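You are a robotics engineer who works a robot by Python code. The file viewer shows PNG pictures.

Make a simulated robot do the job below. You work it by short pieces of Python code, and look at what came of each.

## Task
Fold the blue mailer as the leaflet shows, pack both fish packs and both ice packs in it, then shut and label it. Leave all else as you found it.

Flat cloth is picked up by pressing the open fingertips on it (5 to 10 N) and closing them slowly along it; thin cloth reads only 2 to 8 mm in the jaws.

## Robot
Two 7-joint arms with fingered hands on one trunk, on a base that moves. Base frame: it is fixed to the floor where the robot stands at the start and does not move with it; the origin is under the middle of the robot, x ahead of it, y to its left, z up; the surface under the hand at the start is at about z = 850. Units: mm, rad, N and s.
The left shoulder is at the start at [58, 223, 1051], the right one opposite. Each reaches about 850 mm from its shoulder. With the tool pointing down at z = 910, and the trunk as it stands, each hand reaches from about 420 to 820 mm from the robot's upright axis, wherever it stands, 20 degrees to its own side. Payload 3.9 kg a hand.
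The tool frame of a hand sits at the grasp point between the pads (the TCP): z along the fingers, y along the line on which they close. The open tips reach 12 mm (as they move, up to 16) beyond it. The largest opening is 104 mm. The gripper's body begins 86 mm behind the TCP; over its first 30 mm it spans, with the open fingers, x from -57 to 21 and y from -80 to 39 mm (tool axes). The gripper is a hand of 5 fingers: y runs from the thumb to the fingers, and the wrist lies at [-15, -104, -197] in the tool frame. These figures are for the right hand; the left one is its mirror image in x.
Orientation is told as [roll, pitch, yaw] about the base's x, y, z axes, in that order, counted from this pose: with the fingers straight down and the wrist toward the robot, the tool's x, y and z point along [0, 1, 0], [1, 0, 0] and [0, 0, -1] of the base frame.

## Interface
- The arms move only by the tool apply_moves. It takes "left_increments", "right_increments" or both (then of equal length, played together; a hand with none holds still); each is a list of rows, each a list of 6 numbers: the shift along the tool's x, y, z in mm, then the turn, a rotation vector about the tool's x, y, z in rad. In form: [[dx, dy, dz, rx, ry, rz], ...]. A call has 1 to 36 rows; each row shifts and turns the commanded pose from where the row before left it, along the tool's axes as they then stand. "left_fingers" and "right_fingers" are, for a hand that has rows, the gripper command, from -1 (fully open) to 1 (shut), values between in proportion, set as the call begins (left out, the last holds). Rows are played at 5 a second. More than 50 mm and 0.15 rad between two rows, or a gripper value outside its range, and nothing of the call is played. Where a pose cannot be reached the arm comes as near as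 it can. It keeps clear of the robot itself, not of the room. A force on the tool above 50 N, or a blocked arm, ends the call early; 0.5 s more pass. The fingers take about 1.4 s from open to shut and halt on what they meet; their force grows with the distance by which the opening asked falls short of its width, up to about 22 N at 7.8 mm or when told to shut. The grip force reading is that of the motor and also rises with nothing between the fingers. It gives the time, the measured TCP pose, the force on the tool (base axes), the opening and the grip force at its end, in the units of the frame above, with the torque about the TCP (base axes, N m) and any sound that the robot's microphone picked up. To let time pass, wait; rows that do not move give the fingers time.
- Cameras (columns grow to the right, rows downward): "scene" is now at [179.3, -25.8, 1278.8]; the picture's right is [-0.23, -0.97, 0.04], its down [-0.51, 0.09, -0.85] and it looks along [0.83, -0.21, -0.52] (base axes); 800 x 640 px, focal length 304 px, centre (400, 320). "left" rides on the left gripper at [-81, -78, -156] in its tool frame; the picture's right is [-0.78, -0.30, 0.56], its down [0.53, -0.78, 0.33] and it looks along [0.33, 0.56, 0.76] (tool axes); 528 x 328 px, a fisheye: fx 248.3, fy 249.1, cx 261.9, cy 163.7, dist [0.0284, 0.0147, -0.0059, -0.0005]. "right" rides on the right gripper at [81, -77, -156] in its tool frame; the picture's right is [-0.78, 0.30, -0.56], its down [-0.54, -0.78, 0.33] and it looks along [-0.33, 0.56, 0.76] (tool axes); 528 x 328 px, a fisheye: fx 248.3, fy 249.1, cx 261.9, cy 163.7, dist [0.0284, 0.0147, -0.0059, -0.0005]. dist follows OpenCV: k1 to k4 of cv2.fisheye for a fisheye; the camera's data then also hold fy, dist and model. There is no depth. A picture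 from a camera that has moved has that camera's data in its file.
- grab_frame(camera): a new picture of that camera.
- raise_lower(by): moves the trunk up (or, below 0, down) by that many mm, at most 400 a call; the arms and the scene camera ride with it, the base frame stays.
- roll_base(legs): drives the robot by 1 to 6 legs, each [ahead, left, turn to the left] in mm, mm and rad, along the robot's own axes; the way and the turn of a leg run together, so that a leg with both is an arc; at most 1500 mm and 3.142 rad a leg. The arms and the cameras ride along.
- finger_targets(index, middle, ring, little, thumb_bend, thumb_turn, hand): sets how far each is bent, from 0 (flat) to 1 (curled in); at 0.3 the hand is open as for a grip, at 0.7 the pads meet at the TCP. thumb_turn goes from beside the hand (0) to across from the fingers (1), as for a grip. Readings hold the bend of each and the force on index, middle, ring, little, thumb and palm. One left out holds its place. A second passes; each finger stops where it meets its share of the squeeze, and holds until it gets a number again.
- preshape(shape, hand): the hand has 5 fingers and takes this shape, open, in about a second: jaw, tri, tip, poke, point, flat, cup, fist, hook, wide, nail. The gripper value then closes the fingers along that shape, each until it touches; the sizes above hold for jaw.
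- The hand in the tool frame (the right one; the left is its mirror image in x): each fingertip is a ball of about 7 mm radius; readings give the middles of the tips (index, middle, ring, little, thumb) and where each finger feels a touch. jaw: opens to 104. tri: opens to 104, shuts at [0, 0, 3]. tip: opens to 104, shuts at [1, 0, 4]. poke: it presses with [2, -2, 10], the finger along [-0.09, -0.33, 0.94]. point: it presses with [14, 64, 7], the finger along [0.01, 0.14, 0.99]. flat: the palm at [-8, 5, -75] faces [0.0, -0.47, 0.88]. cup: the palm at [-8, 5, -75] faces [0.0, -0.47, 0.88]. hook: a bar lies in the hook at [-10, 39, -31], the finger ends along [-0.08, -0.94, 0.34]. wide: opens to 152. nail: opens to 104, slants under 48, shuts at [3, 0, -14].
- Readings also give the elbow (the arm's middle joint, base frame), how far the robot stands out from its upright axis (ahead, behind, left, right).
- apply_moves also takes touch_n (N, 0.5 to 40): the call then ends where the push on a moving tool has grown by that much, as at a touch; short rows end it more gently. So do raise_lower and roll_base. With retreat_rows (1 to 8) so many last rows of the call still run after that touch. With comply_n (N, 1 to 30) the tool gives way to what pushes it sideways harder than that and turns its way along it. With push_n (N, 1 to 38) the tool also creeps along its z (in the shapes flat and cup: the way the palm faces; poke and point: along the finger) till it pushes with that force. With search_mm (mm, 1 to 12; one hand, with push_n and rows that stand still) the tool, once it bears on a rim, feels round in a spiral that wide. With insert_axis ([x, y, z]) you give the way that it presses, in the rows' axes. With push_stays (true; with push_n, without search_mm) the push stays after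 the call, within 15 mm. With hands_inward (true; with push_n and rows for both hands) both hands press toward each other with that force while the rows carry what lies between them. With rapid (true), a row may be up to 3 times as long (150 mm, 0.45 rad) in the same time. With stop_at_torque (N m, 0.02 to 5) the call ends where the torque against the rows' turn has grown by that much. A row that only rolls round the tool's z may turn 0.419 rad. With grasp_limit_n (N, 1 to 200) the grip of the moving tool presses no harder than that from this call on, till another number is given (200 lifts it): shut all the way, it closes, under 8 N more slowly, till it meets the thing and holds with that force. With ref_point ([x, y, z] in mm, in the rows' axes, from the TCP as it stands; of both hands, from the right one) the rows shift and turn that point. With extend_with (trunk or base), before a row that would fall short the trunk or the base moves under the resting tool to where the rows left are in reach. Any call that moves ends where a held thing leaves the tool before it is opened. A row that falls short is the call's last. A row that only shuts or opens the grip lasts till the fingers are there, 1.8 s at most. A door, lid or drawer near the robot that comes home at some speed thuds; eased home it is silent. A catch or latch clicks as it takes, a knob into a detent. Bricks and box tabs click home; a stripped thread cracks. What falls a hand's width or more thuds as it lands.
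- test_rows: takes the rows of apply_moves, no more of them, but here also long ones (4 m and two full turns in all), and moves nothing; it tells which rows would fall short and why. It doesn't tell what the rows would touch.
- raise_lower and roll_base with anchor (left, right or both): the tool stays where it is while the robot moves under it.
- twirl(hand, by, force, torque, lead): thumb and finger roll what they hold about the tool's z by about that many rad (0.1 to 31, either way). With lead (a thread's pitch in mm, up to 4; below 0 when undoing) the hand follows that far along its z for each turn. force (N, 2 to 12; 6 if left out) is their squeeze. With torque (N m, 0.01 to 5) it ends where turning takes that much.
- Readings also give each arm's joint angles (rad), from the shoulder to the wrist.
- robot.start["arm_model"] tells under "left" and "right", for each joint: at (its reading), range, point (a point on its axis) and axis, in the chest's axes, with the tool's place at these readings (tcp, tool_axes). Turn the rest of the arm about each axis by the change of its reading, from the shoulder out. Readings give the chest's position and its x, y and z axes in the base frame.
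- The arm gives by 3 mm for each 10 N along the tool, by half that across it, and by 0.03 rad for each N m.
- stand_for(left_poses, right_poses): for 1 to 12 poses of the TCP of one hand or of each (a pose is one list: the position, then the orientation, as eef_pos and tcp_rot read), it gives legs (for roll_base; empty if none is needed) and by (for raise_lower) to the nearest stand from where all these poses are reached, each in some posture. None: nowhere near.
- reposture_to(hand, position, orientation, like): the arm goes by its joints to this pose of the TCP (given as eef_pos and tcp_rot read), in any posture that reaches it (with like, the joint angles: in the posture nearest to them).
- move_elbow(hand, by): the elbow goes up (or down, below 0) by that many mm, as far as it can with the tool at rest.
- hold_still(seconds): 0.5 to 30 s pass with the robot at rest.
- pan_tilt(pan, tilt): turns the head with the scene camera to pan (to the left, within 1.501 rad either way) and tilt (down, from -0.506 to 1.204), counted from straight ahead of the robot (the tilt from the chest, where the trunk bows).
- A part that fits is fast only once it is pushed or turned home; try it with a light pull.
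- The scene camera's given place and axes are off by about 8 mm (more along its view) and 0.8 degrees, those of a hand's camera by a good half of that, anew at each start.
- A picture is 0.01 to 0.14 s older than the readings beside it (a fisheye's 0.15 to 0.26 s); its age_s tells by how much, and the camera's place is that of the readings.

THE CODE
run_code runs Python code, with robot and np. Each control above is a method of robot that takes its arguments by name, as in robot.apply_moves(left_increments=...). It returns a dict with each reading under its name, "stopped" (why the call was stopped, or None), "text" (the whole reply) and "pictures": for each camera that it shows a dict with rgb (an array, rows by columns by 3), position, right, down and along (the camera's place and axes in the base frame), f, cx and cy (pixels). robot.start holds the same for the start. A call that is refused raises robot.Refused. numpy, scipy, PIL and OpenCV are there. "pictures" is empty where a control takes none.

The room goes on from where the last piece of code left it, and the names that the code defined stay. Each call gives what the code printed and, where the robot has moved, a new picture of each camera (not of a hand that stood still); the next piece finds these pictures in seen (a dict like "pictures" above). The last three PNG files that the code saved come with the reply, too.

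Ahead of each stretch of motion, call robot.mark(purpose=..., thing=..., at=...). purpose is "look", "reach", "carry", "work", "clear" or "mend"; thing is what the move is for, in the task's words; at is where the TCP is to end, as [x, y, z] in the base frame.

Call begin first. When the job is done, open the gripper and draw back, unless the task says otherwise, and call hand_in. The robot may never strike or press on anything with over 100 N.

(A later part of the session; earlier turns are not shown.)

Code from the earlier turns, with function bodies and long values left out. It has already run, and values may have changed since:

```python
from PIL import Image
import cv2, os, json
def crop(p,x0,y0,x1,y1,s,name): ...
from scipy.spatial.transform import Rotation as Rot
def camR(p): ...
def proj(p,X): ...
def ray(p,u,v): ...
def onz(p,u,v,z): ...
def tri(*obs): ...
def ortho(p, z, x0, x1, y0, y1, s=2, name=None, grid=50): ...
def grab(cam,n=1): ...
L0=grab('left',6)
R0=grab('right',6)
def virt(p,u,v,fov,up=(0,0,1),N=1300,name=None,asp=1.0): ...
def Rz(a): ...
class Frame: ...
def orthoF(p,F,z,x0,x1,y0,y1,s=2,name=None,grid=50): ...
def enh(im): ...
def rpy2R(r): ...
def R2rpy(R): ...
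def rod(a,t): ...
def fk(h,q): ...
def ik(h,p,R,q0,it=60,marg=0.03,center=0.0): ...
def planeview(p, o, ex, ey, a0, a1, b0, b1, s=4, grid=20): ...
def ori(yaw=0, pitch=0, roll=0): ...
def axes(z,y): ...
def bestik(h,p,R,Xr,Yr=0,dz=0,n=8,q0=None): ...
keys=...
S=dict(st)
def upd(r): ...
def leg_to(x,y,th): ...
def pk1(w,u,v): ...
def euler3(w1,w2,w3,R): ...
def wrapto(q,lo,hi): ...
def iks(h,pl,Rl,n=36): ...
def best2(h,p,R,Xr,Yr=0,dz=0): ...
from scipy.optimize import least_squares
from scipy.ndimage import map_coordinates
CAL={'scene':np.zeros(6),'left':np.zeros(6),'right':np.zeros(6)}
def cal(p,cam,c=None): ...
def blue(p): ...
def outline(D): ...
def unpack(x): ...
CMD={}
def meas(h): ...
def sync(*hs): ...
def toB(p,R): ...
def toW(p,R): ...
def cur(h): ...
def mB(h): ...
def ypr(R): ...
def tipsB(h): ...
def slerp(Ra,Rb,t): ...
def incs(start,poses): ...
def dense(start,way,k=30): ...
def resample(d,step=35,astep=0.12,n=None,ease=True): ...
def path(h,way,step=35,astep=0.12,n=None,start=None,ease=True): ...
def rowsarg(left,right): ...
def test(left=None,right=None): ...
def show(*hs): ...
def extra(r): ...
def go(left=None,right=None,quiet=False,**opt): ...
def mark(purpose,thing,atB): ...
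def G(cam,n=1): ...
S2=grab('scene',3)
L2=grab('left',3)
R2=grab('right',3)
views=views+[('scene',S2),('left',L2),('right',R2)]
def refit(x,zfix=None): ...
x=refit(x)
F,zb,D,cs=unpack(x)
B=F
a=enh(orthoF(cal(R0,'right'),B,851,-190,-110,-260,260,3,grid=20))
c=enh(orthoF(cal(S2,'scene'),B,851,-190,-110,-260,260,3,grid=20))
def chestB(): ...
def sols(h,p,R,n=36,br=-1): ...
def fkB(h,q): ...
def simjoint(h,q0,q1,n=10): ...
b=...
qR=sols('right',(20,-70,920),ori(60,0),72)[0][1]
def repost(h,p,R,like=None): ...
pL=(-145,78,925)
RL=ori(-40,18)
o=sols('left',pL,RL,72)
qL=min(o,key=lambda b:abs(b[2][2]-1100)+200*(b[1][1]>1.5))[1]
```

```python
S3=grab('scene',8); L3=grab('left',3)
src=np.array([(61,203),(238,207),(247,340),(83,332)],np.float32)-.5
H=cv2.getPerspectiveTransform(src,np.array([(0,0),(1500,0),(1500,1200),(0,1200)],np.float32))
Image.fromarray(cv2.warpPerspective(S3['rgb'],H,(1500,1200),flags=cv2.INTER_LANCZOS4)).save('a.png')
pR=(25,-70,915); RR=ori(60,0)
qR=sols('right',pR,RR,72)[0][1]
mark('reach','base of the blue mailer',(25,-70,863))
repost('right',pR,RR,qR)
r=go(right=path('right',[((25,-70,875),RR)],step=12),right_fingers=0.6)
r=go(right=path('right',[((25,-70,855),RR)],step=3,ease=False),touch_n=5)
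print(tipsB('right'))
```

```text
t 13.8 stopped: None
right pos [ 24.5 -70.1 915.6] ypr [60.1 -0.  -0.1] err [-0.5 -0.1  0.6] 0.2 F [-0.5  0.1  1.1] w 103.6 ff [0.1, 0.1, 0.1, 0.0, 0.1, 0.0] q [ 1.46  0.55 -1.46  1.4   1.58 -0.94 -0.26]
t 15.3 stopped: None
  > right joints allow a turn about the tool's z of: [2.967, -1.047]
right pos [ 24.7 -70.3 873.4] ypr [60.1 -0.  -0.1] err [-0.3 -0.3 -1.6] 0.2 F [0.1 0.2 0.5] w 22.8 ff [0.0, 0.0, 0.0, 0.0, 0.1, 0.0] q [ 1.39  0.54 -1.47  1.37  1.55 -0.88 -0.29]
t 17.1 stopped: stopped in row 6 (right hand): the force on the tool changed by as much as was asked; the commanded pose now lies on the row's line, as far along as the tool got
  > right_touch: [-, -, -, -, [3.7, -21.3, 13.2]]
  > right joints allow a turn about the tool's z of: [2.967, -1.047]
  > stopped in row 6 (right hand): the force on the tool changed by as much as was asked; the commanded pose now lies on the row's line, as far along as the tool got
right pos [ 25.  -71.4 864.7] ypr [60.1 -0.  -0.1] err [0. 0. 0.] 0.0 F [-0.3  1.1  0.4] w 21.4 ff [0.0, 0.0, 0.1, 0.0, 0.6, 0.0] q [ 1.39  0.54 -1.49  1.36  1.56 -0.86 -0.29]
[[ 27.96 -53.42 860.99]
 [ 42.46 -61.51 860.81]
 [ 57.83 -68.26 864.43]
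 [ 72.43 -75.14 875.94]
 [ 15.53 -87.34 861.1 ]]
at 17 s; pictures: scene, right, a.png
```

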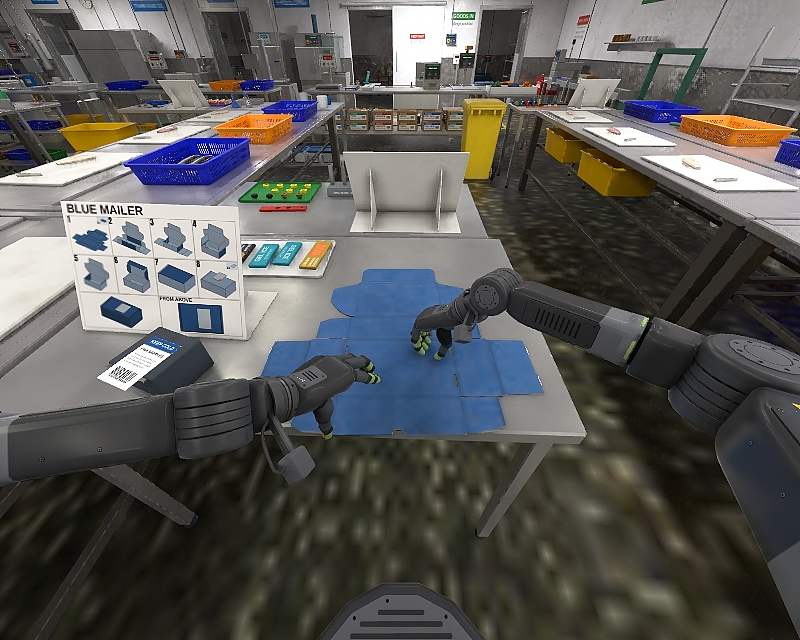

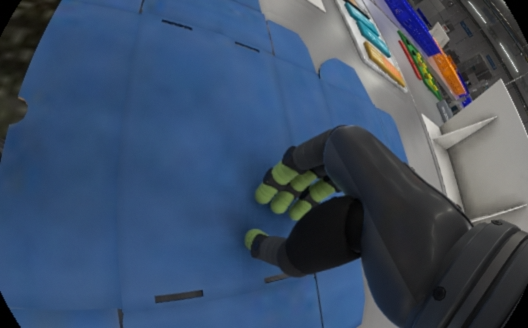

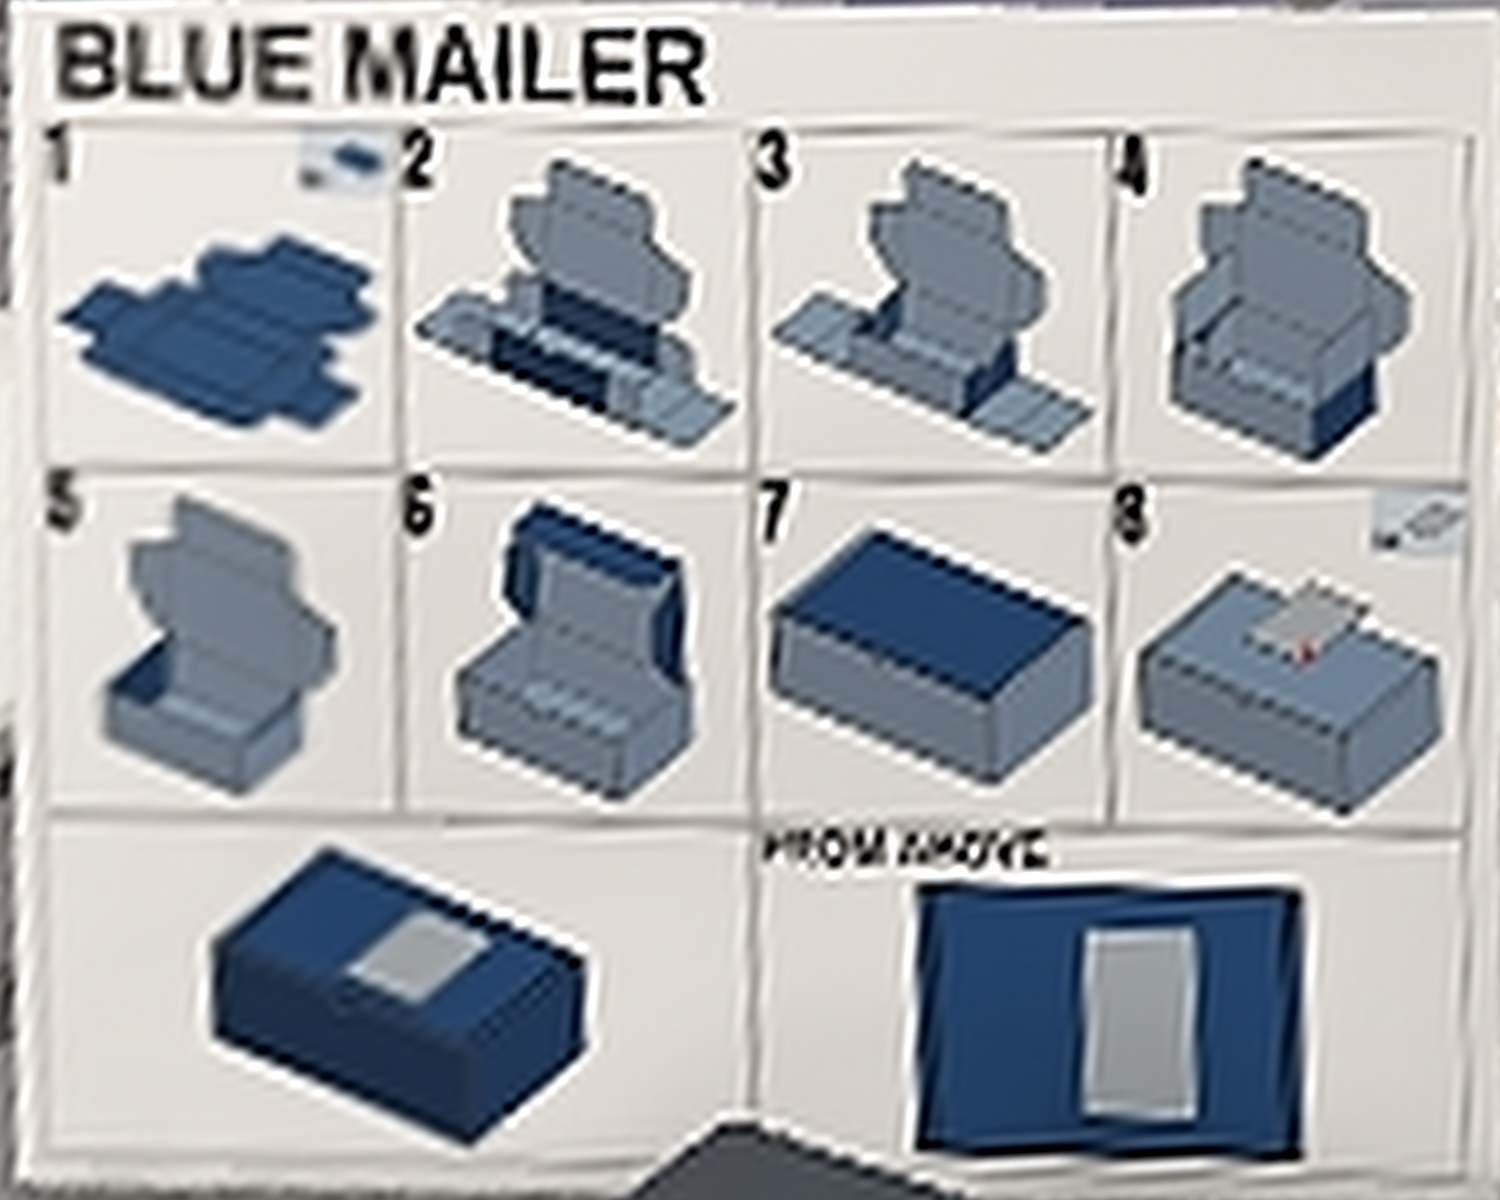

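```python
ZT=850.0; ZB=851.6
r=upd(robot.preshape(shape='nail',hand='left')); print(S['left_fingertips'],S['left_bend'])
p,R=cur('right')
mark('reach','front wall of the blue mailer',(-160,70,885))
r=go(right=path('right',[(p+[0,0,-2.5],R)],n=4),left=path('left',[((-160,70,885),ori(-38,22))],n=4),left_fingers=0.15)
print(S['left_fingertips'],S['left_bend']); print(tipsB('left'))
L4=G('left',3); S4=G('scene',3)
p,R=meas('left')
a=planeview(L4,p,R[:,1],-R[:,2],-80,80,-30,110,5)
Image.fromarray(a).save('a.png'); crop(S4,270,340,410,460,8,'b.png');
```

```text
[[-0.3, 57.9, 2.1], [8.9, -3.1, -45.9], [25.1, -6.5, -53.0], [36.5, -8.9, -56.6], [0.3, -58.9, 2.4]] [0.31, 0.92, 0.94, 0.93, 0.33, 0.97]
t 20.0 stopped: None
  > right_touch: [-, -, -, -, [2.8, -21.6, 12.4]]
  > left joints allow a turn about the tool's z of: [0.873, -1.222]
  > right joints allow a turn about the tool's z of: [2.967, -1.047]
left pos [-160.5   70.6  884. ] ypr [-37.7  21.8  -0.1] err [-0.5  0.6 -1. ] 0.4 F [-0.2  0.6  0.2] w 43.6 ff [0.1, 0.0, 0.0, 0.0, 0.1, 0.1] q [ 1.05  0.99 -1.5   2.4   0.19 -0.86  1.11]
right pos [ 24.6 -71.  864.5] ypr [60.1 -0.1 -0.1] err [-0.4  0.3  2.3] 0.1 F [ 0.3 -1.6  4.1] w 21.2 ff [0.0, 0.0, 0.0, 0.0, 4.1, 0.1] q [ 1.39  0.53 -1.49  1.36  1.55 -0.86 -0.29]
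[[-0.8, 30.0, -14.2], [9.5, -4.1, -47.5], [25.3, -6.9, -55.0], [37.6, -7.6, -61.3], [-0.5, -30.4, -14.2]] [0.62, 0.93, 0.95, 0.96, 0.4, 1.0]
[[-143.07   56.18  908.32]
 [-171.61   91.25  926.58]
 [-166.2   107.05  932.49]
 [-161.05  118.61  938.07]
 [-187.3    90.68  885.91]]
at 20 s; pictures: scene, left, a.png, b.png
```

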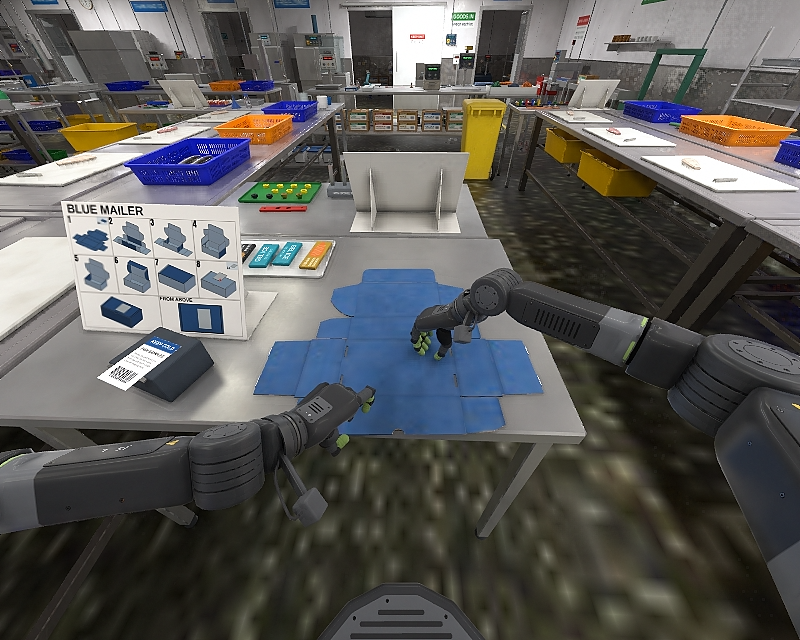

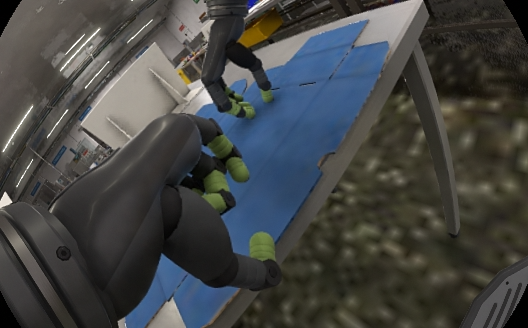

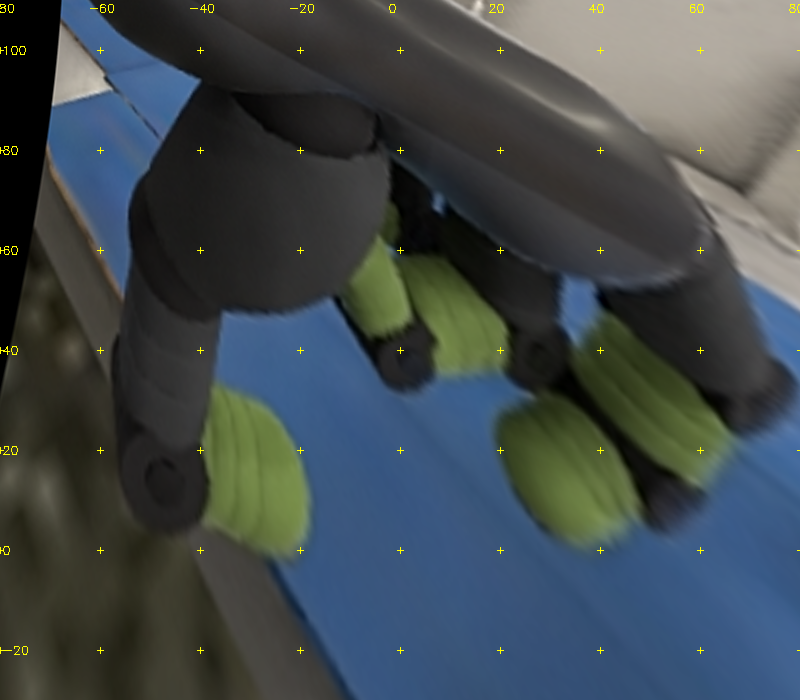

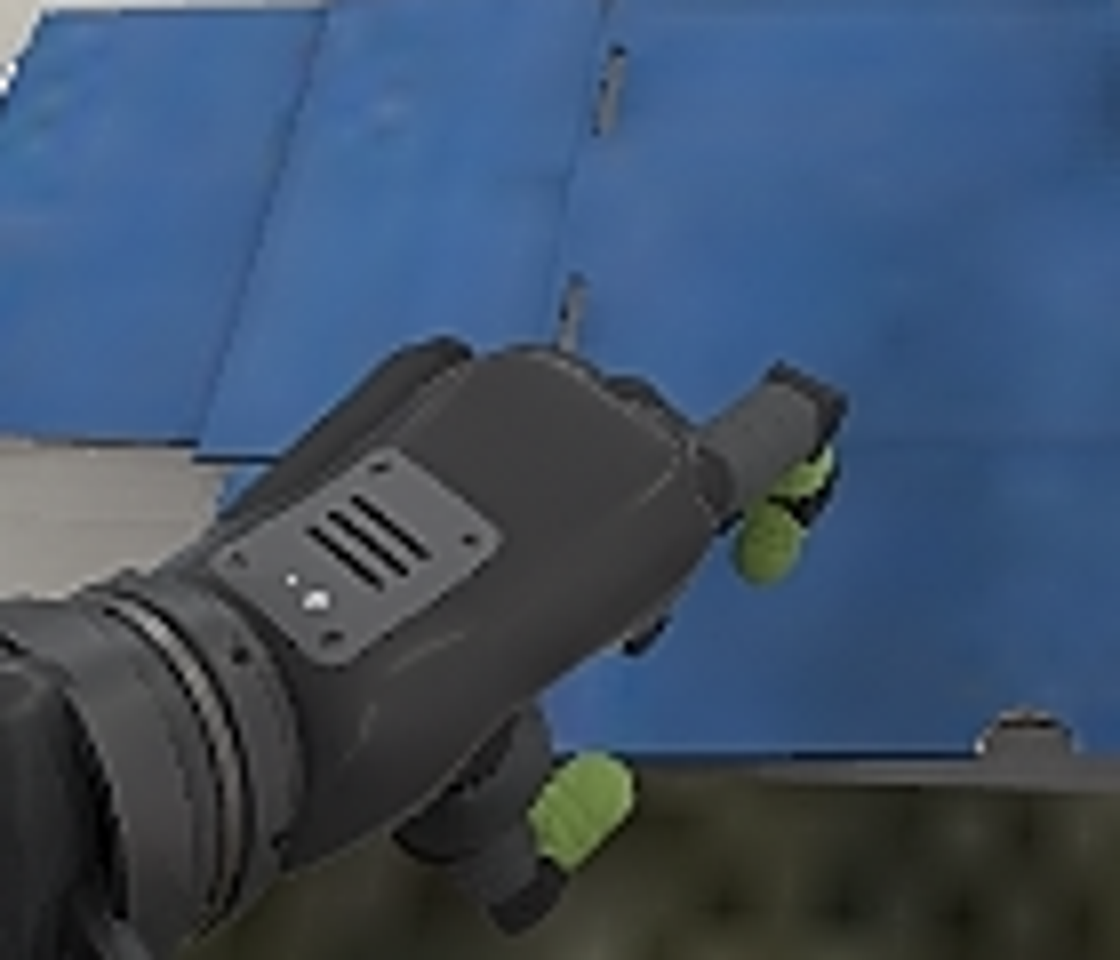

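```python
def at(pt,R,off): return (np.array(pt,float)-R@np.array(off,float),R)
thL=np.array(S['left_fingertips'][4])
def front(th,r,Y,o=9.5):
    t=np.radians(th); return (-80-r*np.cos(t)-o*np.sin(t),Y,851+r*np.sin(t)-o*np.cos(t))
Ra=ori(-38,27)
mark('reach','front wall of the blue mailer',at((-162,88,840),Ra,thL)[0])
r=go(left=path('left',[at((-179,89,848),Ra,thL),at((-175,88,840),Ra,thL),at((-163,88,839.5),Ra,thL)],step=10))
print(tipsB('left')[[0,4]])
La=cal(r['pictures']['left'],'left')
mark('work','front wall of the blue mailer',at(front(30,72,88),Ra,thL)[0])
r=go(left=path('left',[at((-162,88,852),Ra,thL),at(front(15,79,88),Ra,thL),at(front(22,74,88),Ra,thL),at(front(30,72,88),Ra,thL)],step=7))
print(tipsB('left')[[0,4]]); crop(La,150,120,370,328,4,'a.png');
```

```text
t 21.9 stopped: None
  > right_touch: [-, -, -, -, [4.6, -21.1, 12.8]]
  > left joints allow a turn about the tool's z of: [5.236, -1.92]
left pos [-135.3   67.5  842.1] ypr [-37.9  27.    0.2] err [ 0.9 -0.2  1.5] 0.3 F [ 0.3 -0.   0.1] w 44.2 ff [0.1, 0.0, 0.0, 0.1, 0.0, 0.0] q [ 0.9   0.96 -1.49  2.24 -0.1  -0.7   1.22]
[[-119.87   54.39  868.38]
 [-162.14   87.67  840.92]]
Traceback (most recent call last):
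  File "code19", line 10, in <module>
    La=cal(r['pictures']['left'],'left')
           ~~~~~~~~~~~~~^^^^^^^^
KeyError: 'left'
at 22 s; pictures: scene, left
```

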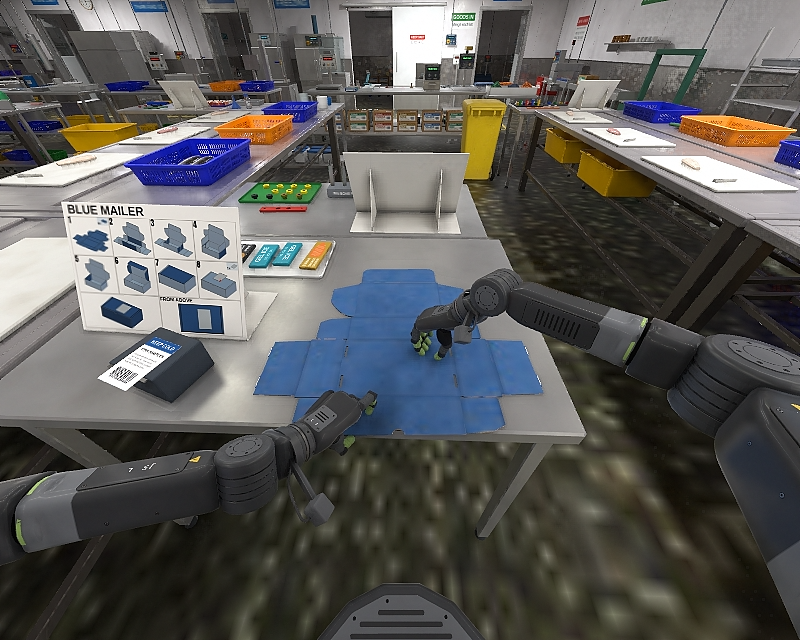

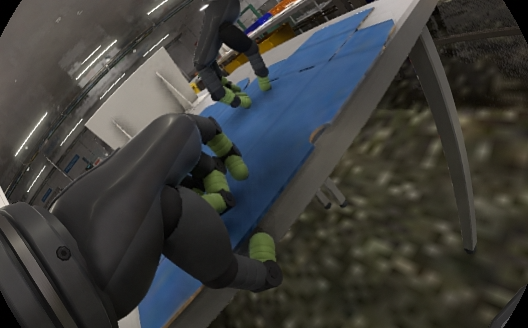

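```python
mark('work','front wall of the blue mailer',at(front(35,72,88),Ra,thL)[0])
r=go(left=path('left',[at((-162,88,852),Ra,thL),at(front(15,79,88),Ra,thL),at(front(22,74,88),Ra,thL),at(front(35,72,88),Ra,thL)],step=7))
print(tipsB('left')[[0,4]]); show('right')
```

```text
t 24.1 stopped: None
  > left_touch: [-, -, -, -, [-0.1, -26.2, -18.8]]
  > right_touch: [[10.8, 17.9, 11.4], -, -, -, [4.3, -20.7, 12.1]]
  > left joints allow a turn about the tool's z of: [5.411, -1.396]
left pos [-118.    70.1  885.5] ypr [-37.7  27.3   0.2] err [-0.3  2.4 -0.2] 0.5 F [-4.3  1.8 -2.8] w 44.3 ff [0.0, 0.1, 0.1, 0.0, 4.3, 0.0] q [ 1.03  0.97 -1.47  2.27  0.1  -0.72  1.15]
[[-102.58   57.14  911.87]
 [-144.86   90.22  884.19]]
right pos [ 26.7 -68.8 871.2] ypr [60.   0.6 -0.2] err [1.7 2.5 9. ] 0.6 F [ 2.8 -1.  10.6] w 22.3 ff [5.0, 0.0, 0.0, 0.0, 6.5, 0.0] q [ 1.39  0.53 -1.48  1.36  1.56 -0.86 -0.29]
at 24 s; pictures: scene, right, left
```

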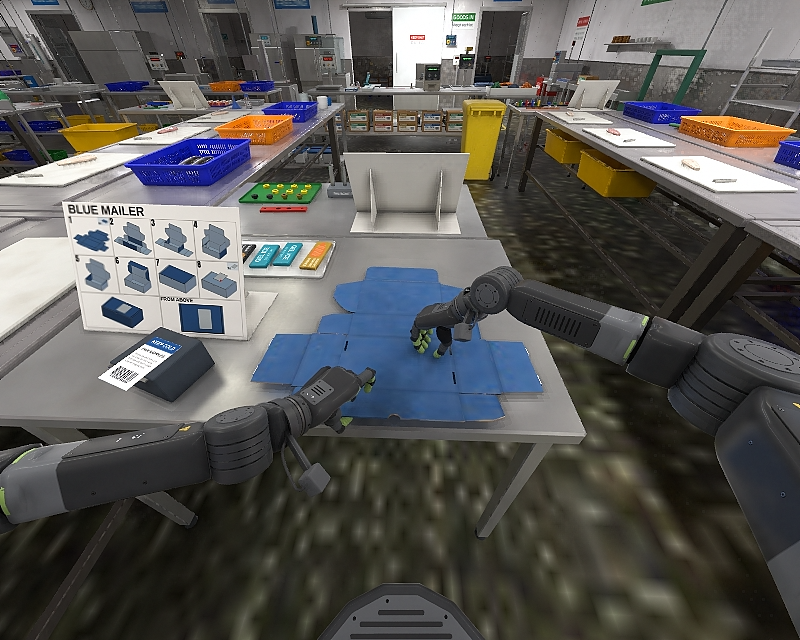

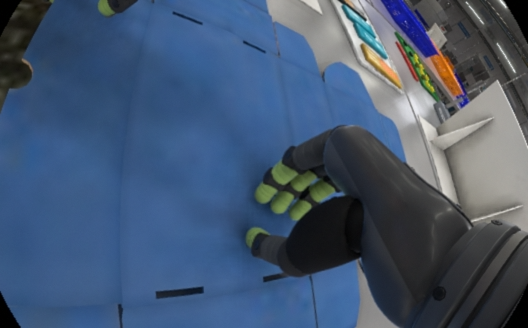

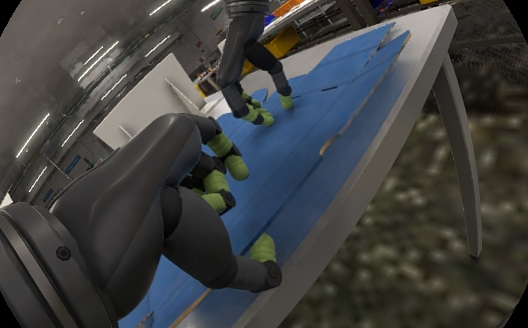

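```python
mark('work','base of the blue mailer',(25,-70,864))
r=go(right=[cur('right')]*4,push_n=18,push_stays=True)
show('left'); print(S.get('left_touch'))
```

```text
t 25.4 stopped: None
  > left_mean force: [-1.77, 2.42, -4.04]
  > left_touch: [-, -, -, -, [-0.4, -24.9, -18.7]]
  > right_mean force: [2.17, -1.04, 14.56]
  > right_still pressing with: 18
  > right_touch: [[9.4, 18.4, 11.4], -, -, -, [4.5, -20.7, 12.1]]
  > right joints allow a turn about the tool's z of: [2.967, -1.047]
right pos [ 26.5 -69.6 869.4] ypr [60.   0.6 -0.2] err [0. 0. 0.] 0.0 F [ 1.1 -0.6 15.6] w 17.7 ff [6.4, 0.1, 0.0, 0.0, 9.0, 0.0] q [ 1.38  0.53 -1.48  1.35  1.56 -0.86 -0.3 ]
left pos [-117.5   69.8  885.6] ypr [-37.7  27.4   0.2] err [ 0.2  2.  -0.1] 0.6 F [-1.2  1.2 -3.8] w 43.8 ff [0.0, 0.1, 0.0, 0.0, 4.7, 0.0] q [ 1.03  0.97 -1.47  2.27  0.09 -0.72  1.15]
[None, None, None, None, [-0.4, -24.9, -18.7]]
at 26 s; pictures: scene, right
```

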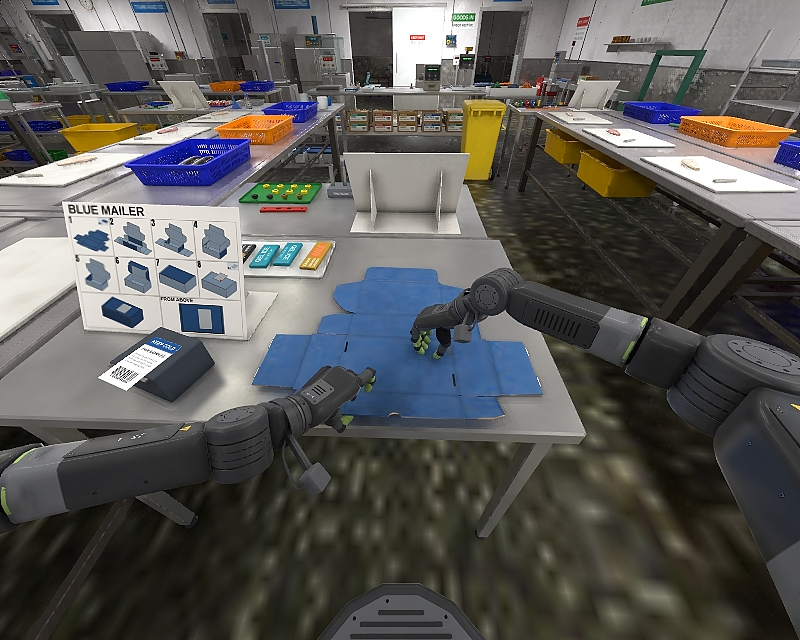

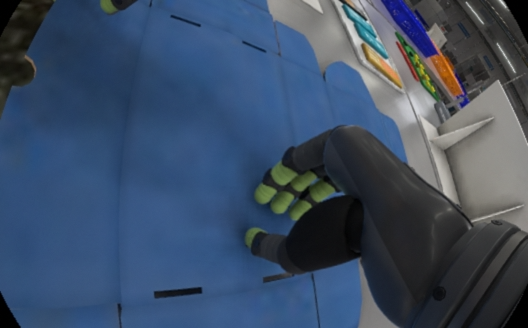

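```python
def T_(R=np.eye(3),t=(0,0,0)):
    M=np.eye(4); M[:3,:3]=R; M[:3,3]=t; return M
def hinge(o,d,ang):
    # child frame: x along the panel away from the hinge, y along the hinge, z = inner face
    a=np.arctan2(d[1],d[0]); return T_(Rz(a)@Rot.from_euler('y',-np.radians(ang)).as_matrix(),(o[0],o[1],0))
def rect(l,w): return [(0,-w),(l,-w),(l,w),(0,w)]
ANG0=dict(front=0,back=0,lid=0,tuck=0,fL=0,fR=0,bL=0,bR=0,dL=0,dR=0,oL=0,oR=0,iL=0,iR=0)
def boxT(pose,A):
    T={}; T['base']=T_(Rot.from_euler('ZYX',pose[3:6],degrees=True).as_matrix(),pose[:3]); poly={'base':[(-80,-126),(80,-126),(80,126),(-80,126)]}
    T['front']=T['base']@hinge((-80,0),(-1,0),A['front']); poly['front']=rect(81,123)
    T['back']=T['base']@hinge((80,0),(1,0),A['back']); poly['back']=rect(82,123)
    T['lid']=T['back']@hinge((82,0),(1,0),A['lid']); poly['lid']=rect(156,115)
    T['tuck']=T['lid']@hinge((156,0),(1,0),A['tuck']); poly['tuck']=[(0,-110),(64,-110),(73,-101),(73,101),(64,110),(0,110)]
    ear=[(0,3),(76,4),(76,64),(52,75),(0,79)]
    dust=[(0,2),(15,5),(35,18),(55,41),(72,69),(72,127),(0,150)]
    for s,sg in (('L',1),('R',-1)):
        T['f'+s]=T['front']@hinge((0,-sg*123),(0,-sg),A['f'+s]); poly['f'+s]=[(a,sg*b) for a,b in ear]
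        T['b'+s]=T['back']@hinge((0,sg*123),(0,sg),A['b'+s]); poly['b'+s]=[(a,-sg*b) for a,b in ear]
        T['d'+s]=T['lid']@hinge((0,sg*115),(0,sg),A['d'+s]); poly['d'+s]=[(a,-sg*b) for a,b in dust]
        T['o'+s]=T['base']@hinge((0,sg*126),(0,sg),A['o'+s]); poly['o'+s]=rect(82,80)
        T['s'+s]=T['o'+s]@hinge((82,0),(1,0),A['i'+s]/2); poly['s'+s]=rect(6,78)
        T['i'+s]=T['s'+s]@hinge((6,0),(1,0),A['i'+s]/2); poly['i'+s]=rect(80,75)
    return T,poly
def ppt(T,name,a,b,c=0): return (T[name]@np.array([a,b,c,1.]))[:3]
def polys(pose,A):
    T,poly=boxT(pose,A); return {k:np.array([ppt(T,k,a,b) for a,b in v]) for k,v in poly.items()}
POSE=np.array([0,0,851.3,0,0,0.]); ANG=dict(ANG0)
def overlay(p,pose=None,A=None,box=None,s=4,name=None,only=None,pts=None):
    pose=POSE if pose is None else pose; A=ANG if A is None else A
    x0,y0,x1,y1=box or (0,0,p['rgb'].shape[1],p['rgb'].shape[0])
    im=cv2.resize(np.ascontiguousarray(p['rgb'][y0:y1,x0:x1]),None,fx=s,fy=s,interpolation=cv2.INTER_CUBIC)
    for k,P in polys(pose,A).items():
        if only is not None and k not in only: continue
        Q=np.vstack([np.linspace(a,b,8) for a,b in zip(P,np.roll(P,-1,0))]); uv=(proj(p,B.w(Q))-[x0,y0])*s
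        for a,b in zip(uv[:-1],uv[1:]):
            if np.abs(np.r_[a,b]).max()<5000: cv2.line(im,tuple(int(v) for v in a),tuple(int(v) for v in b),(255,60,60),1,cv2.LINE_AA)
    if pts is not None:
        for q in (proj(p,B.w(np.array(pts)))-[x0,y0])*s: cv2.circle(im,(int(q[0]),int(q[1])),4,(255,255,0),1)
    if name: Image.fromarray(im).save(name)
    return im
def snap(n=2):
    global PS,PL,PR
    PS,PL,PR=G('scene',n),G('left',n),G('right',n)
snap()
overlay(PS,box=(230,250,570,450),s=4.5,name='a.png'); overlay(PR,s=3,name='b.png'); overlay(PL,s=3,name='c.png');
```

```text
at 26 s; pictures: a.png, b.png, c.png
```

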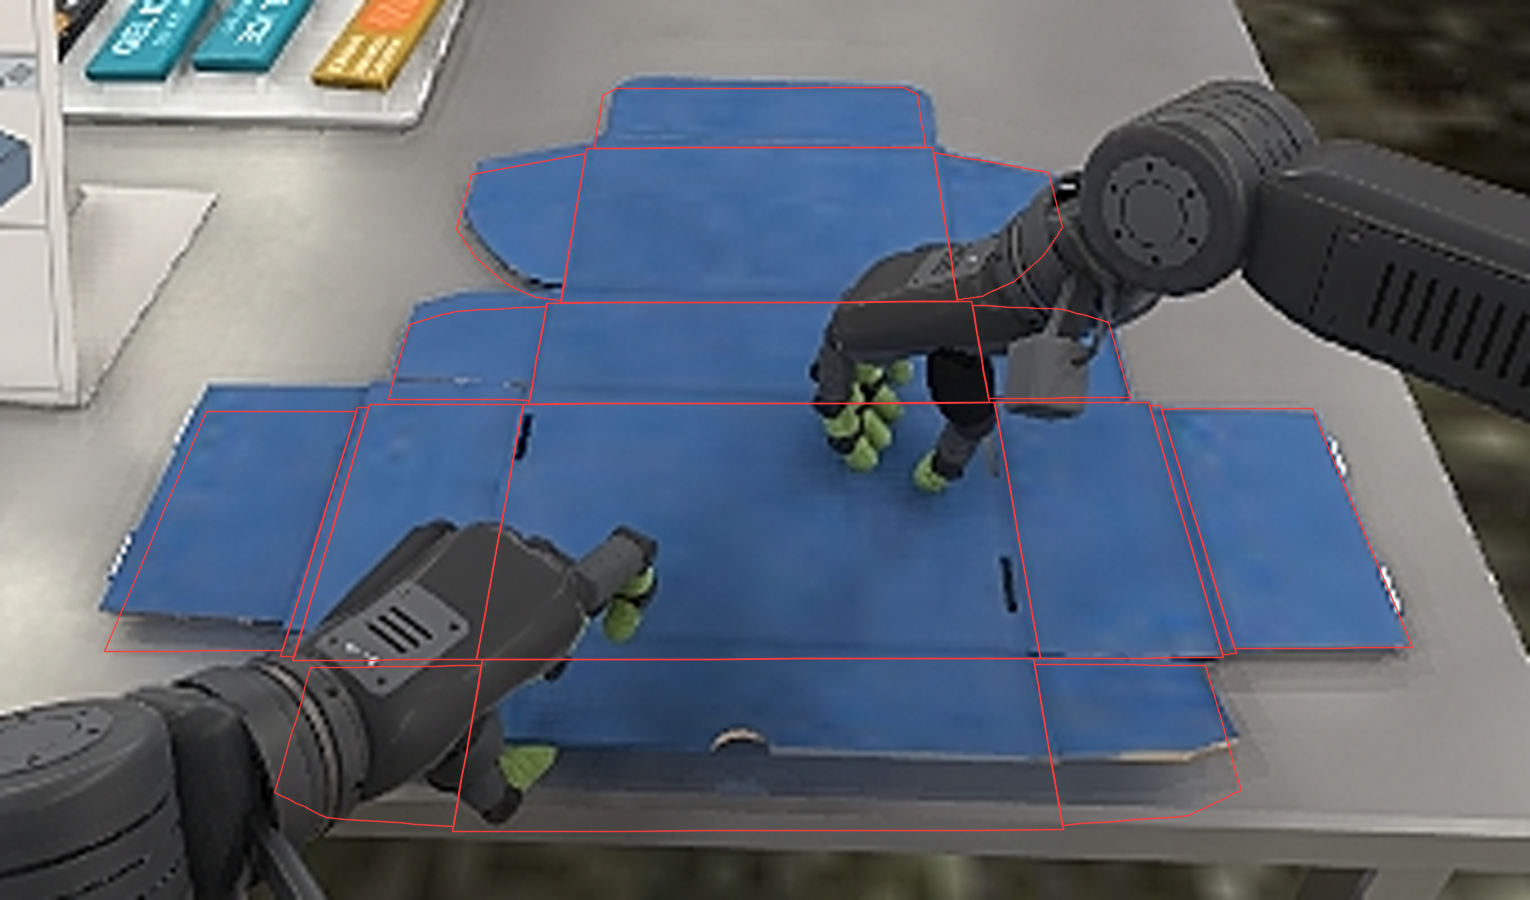

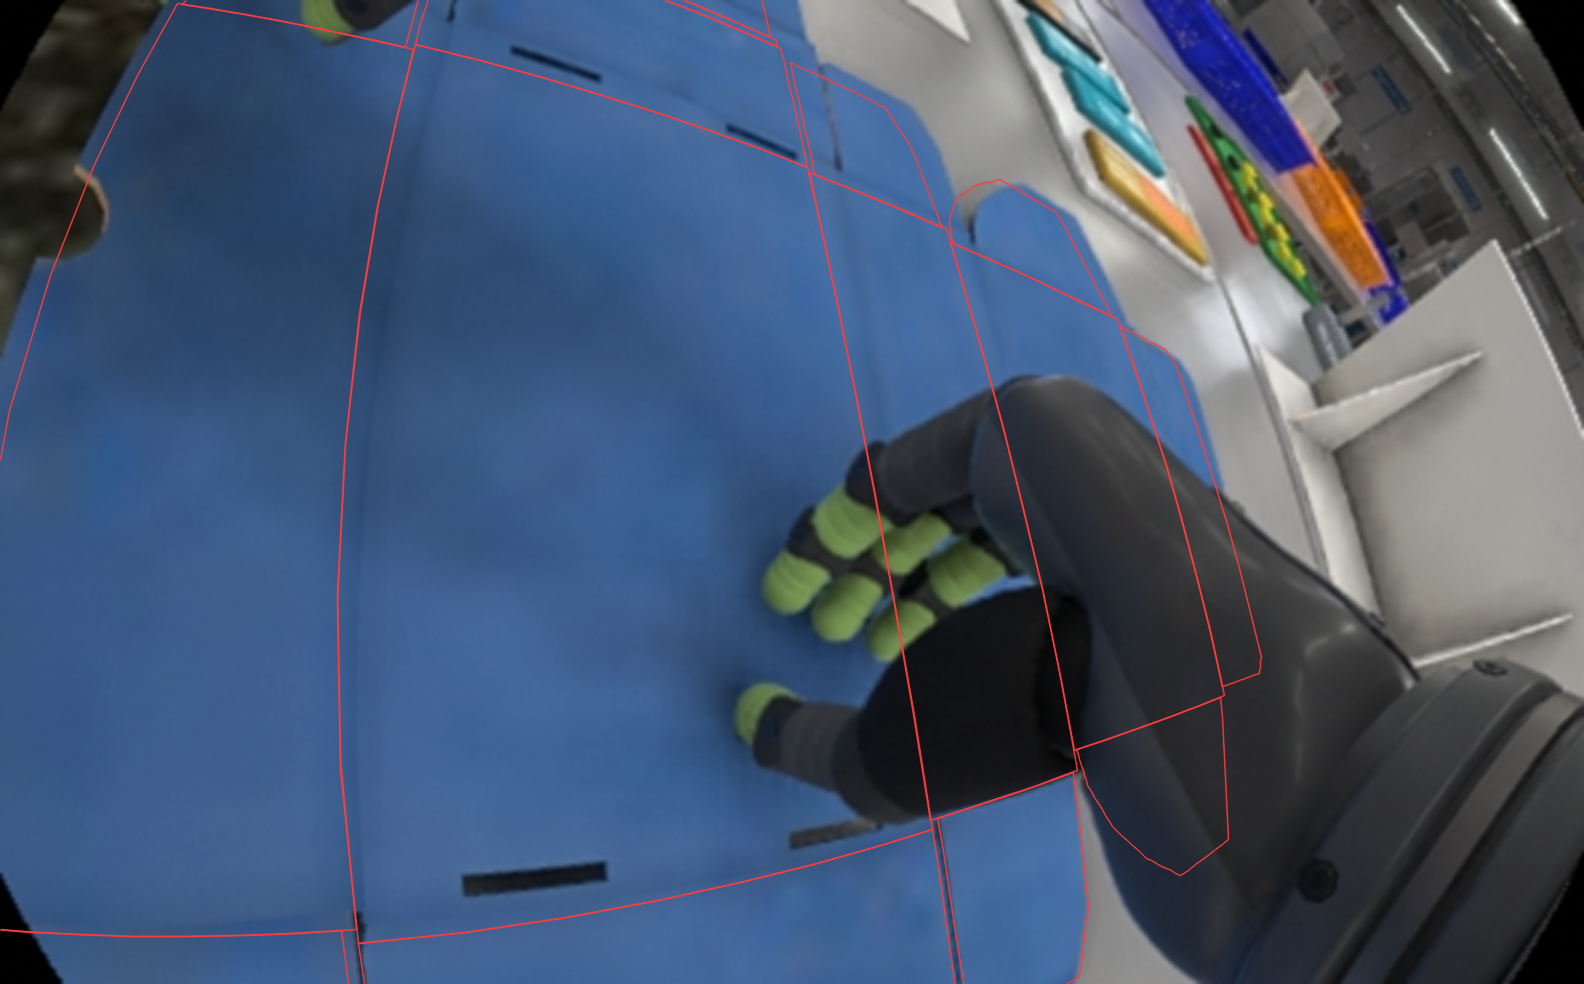

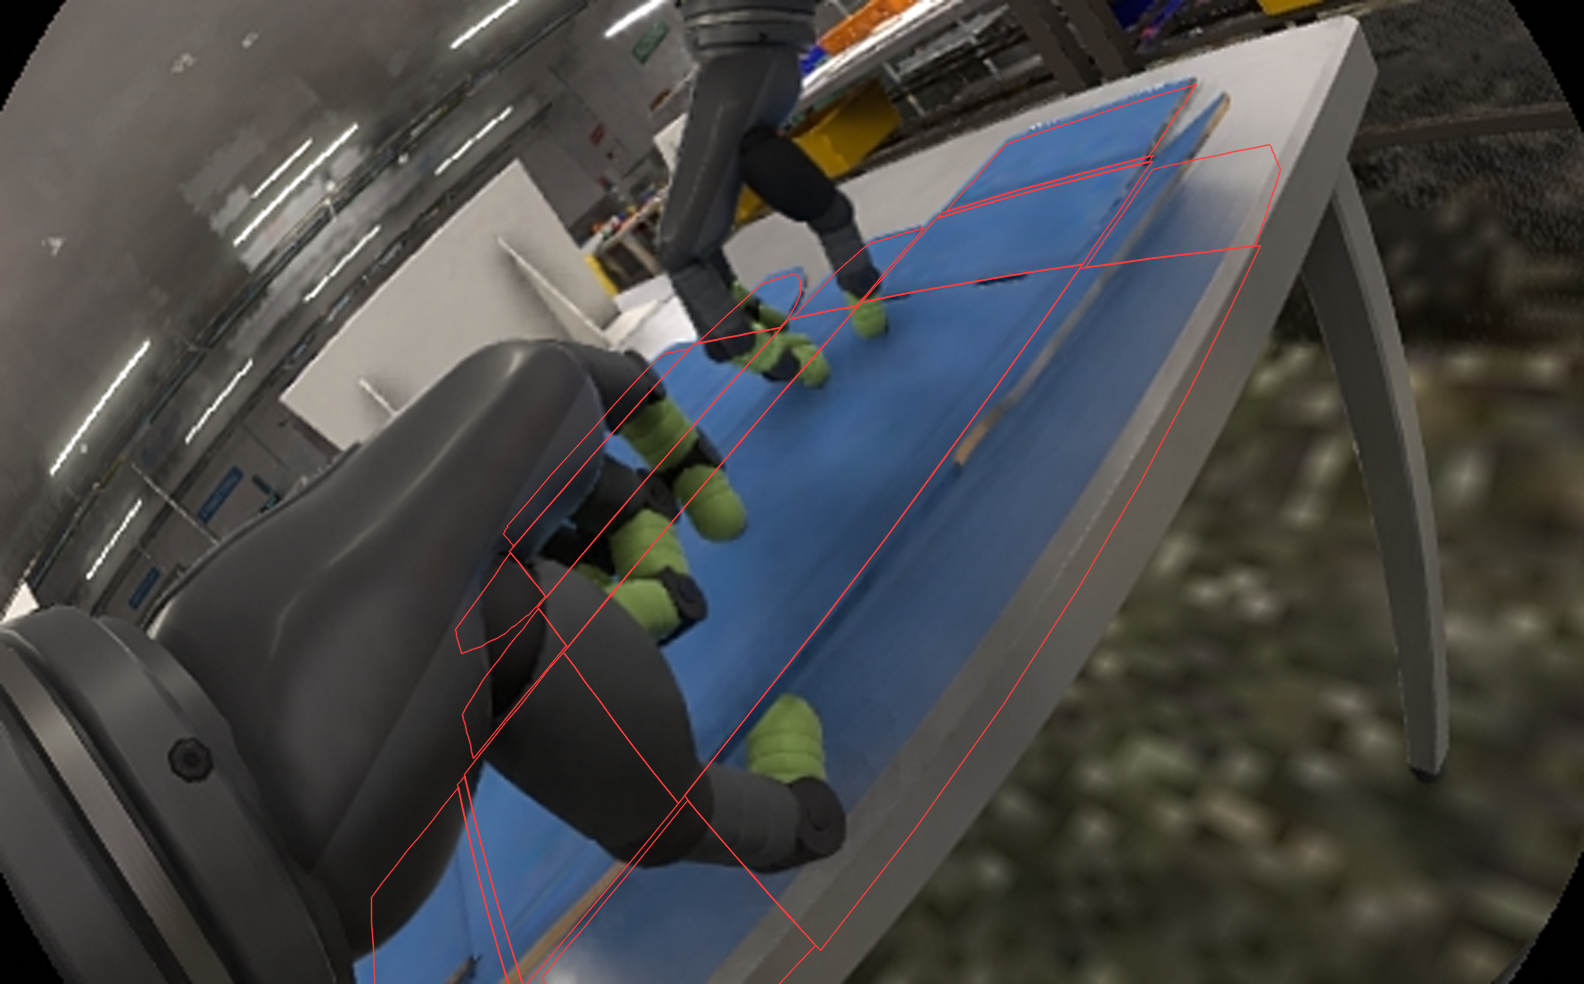

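```python
def Rf(th): return ori(-38,np.interp(th,[35,120],[27,14]))
mark('work','front wall of the blue mailer',at(front(120,71,88),Rf(120),thL)[0])
r=go(left=path('left',[at(front(t,71,88),Rf(t),thL) for t in (45,55,65,75)],step=9,ease=False)); show('right')
r=go(left=path('left',[at(front(t,71,88),Rf(t),thL) for t in (85,95,105,112,120)],step=9,ease=False)); show('right')
print(tipsB('left')[[0,4]])
```

```text
t 27.4 stopped: None
  > left_touch: [-, -, -, -, [1.8, -25.1, -15.7]]
  > right_still pressing with: 18
  > right_touch: [[8.8, 18.2, 11.8], -, -, -, [3.3, -20.0, 12.4]]
  > left joints allow a turn about the tool's z of: [0.524, -2.094]
left pos [-82.2  69.4 915.6] ypr [-37.8  21.4  -0.1] err [-1.3  1.6  0.9] 0.5 F [-2.5  1.  -2.7] w 44.6 ff [0.0, 0.0, 0.0, 0.0, 3.5, 0.1] q [ 1.29  0.91 -1.53  2.17  0.48 -0.74  0.99]
right pos [ 26.9 -68.3 865. ] ypr [60.   0.5 -0.2] err [ 0.4  1.2 -4.4] 0.1 F [ 1.1  0.1 17.3] w 22.0 ff [4.0, 0.1, 0.0, 0.0, 12.7, 0.0] q [ 1.38  0.53 -1.48  1.35  1.55 -0.86 -0.3 ]
t 29.3 stopped: None
  > left_touch: [-, -, -, -, [1.5, -24.7, -6.2]]
  > right_still pressing with: 18
  > right_touch: [[9.9, 18.1, 11.8], -, -, -, [2.7, -21.0, 11.6]]
  > left joints allow a turn about the tool's z of: [0.349, -2.443]
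left pos [-27.2  68.5 914.5] ypr [-38.1  14.3   0. ] err [-0.7  0.4  3.7] 0.3 F [-2.9 -1.   2.4] w 44.5 ff [0.0, 0.0, 0.0, 0.0, 3.6, 0.0] q [ 1.46  0.79 -1.62  1.92  0.82 -0.71  0.78]
right pos [ 25.6 -68.1 865.2] ypr [60.   0.5 -0.2] err [-0.9  1.5 -4.2] 0.1 F [-0.3 -0.2 18.3] w 22.0 ff [6.7, 0.1, 0.0, 0.0, 11.4, 0.1] q [ 1.38  0.52 -1.48  1.35  1.55 -0.86 -0.3 ]
[[ -7.53  52.07 935.66]
 [-53.93  87.96 922.08]]
at 29 s; pictures: scene, right, left
```

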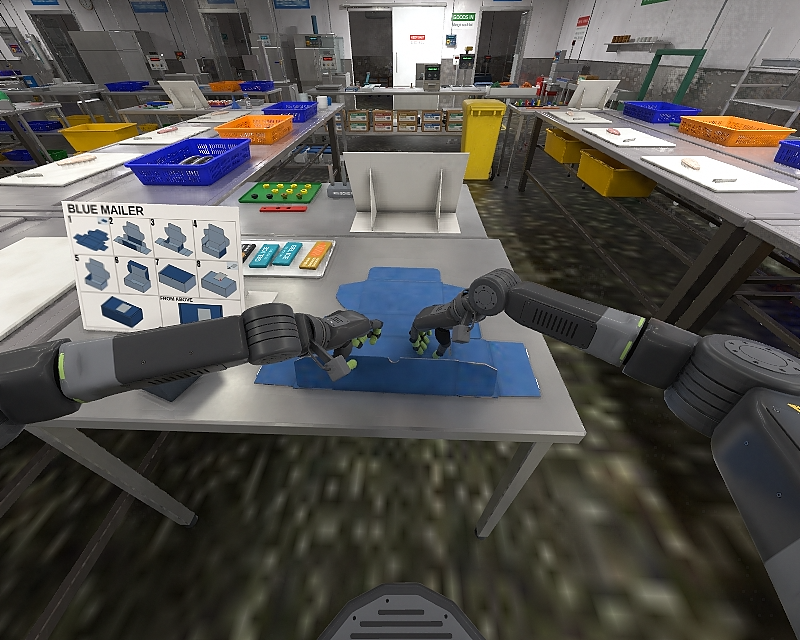

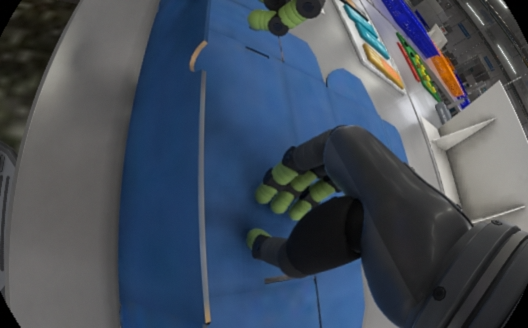

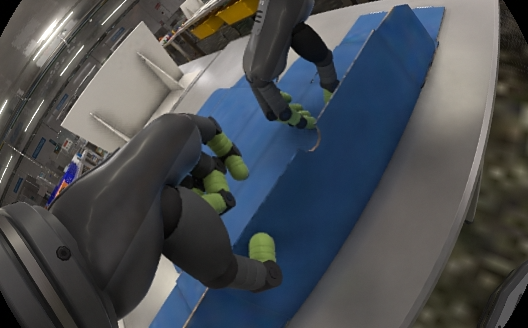

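```python
snap(); 
from scipy.optimize import minimize
def fitpts(obs,free,pose=None,A=None,prior=None):
    # obs: (picture,u,v,panel,a,b); free: names of angles and of pose parts x,y,z,yaw,pitch,roll
    pose=np.array(POSE if pose is None else pose,float); A=dict(ANG if A is None else A); pn=['x','y','z','yaw','pitch','roll']
    def setv(v):
        p=pose.copy(); a=dict(A)
        for k,t in zip(free,v):
            if k in pn: p[pn.index(k)]=t
            else: a[k]=t
        return p,a
    v0=np.array([pose[pn.index(k)] if k in pn else A[k] for k in free],float)
    def res(v):
        T,_=boxT(*setv(v)); return np.concatenate([proj(p,B.w(ppt(T,n,a,b)))-[u,w] for p,u,w,n,a,b in obs]+[(v-v0)*0.002])
    s=least_squares(res,v0); print({k:round(float(t),1) for k,t in zip(free,s.x)},'res',np.abs(s.fun[:2*len(obs)]).reshape(-1,2).max(1).round(1)); return setv(s.x)
PRa=PR
mark('clear','front wall of the blue mailer',at(front(72,72,88),Rf(100),thL)[0])
r=go(left=path('left',[at(front(t,73,88),Rf(100),thL) for t in (105,90,72)],step=10))
snap()
A=dict(ANG); A['front']=120; a=overlay(PRa,A=A,s=2)
A['front']=90; b=overlay(PR,A=A,s=2); Image.fromarray(np.vstack([a,b])).save('a.png'); overlay(PS,A=A,box=(230,250,570,450),s=4.5,name='b.png');
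```

```text
t 32.3 stopped: None
  > left_touch: [-, -, -, -, [2.7, -23.8, -15.9]]
  > right_still pressing with: 18
  > right_touch: [[10.0, 13.8, 11.2], -, -, -, [3.0, -16.1, 11.1]]
  > left joints allow a turn about the tool's z of: [0.524, -2.094]
left pos [-85.4  69.  912.4] ypr [-37.8  17.5   0.1] err [-0.3  1.1 -0.4] 0.5 F [-0.1 -0.1  0. ] w 44.5 ff [0.0, 0.0, 0.0, 0.0, 0.5, 0.1] q [ 1.34  0.89 -1.56  2.16  0.58 -0.8   0.95]
at 32 s; pictures: scene, left, a.png, b.png
```

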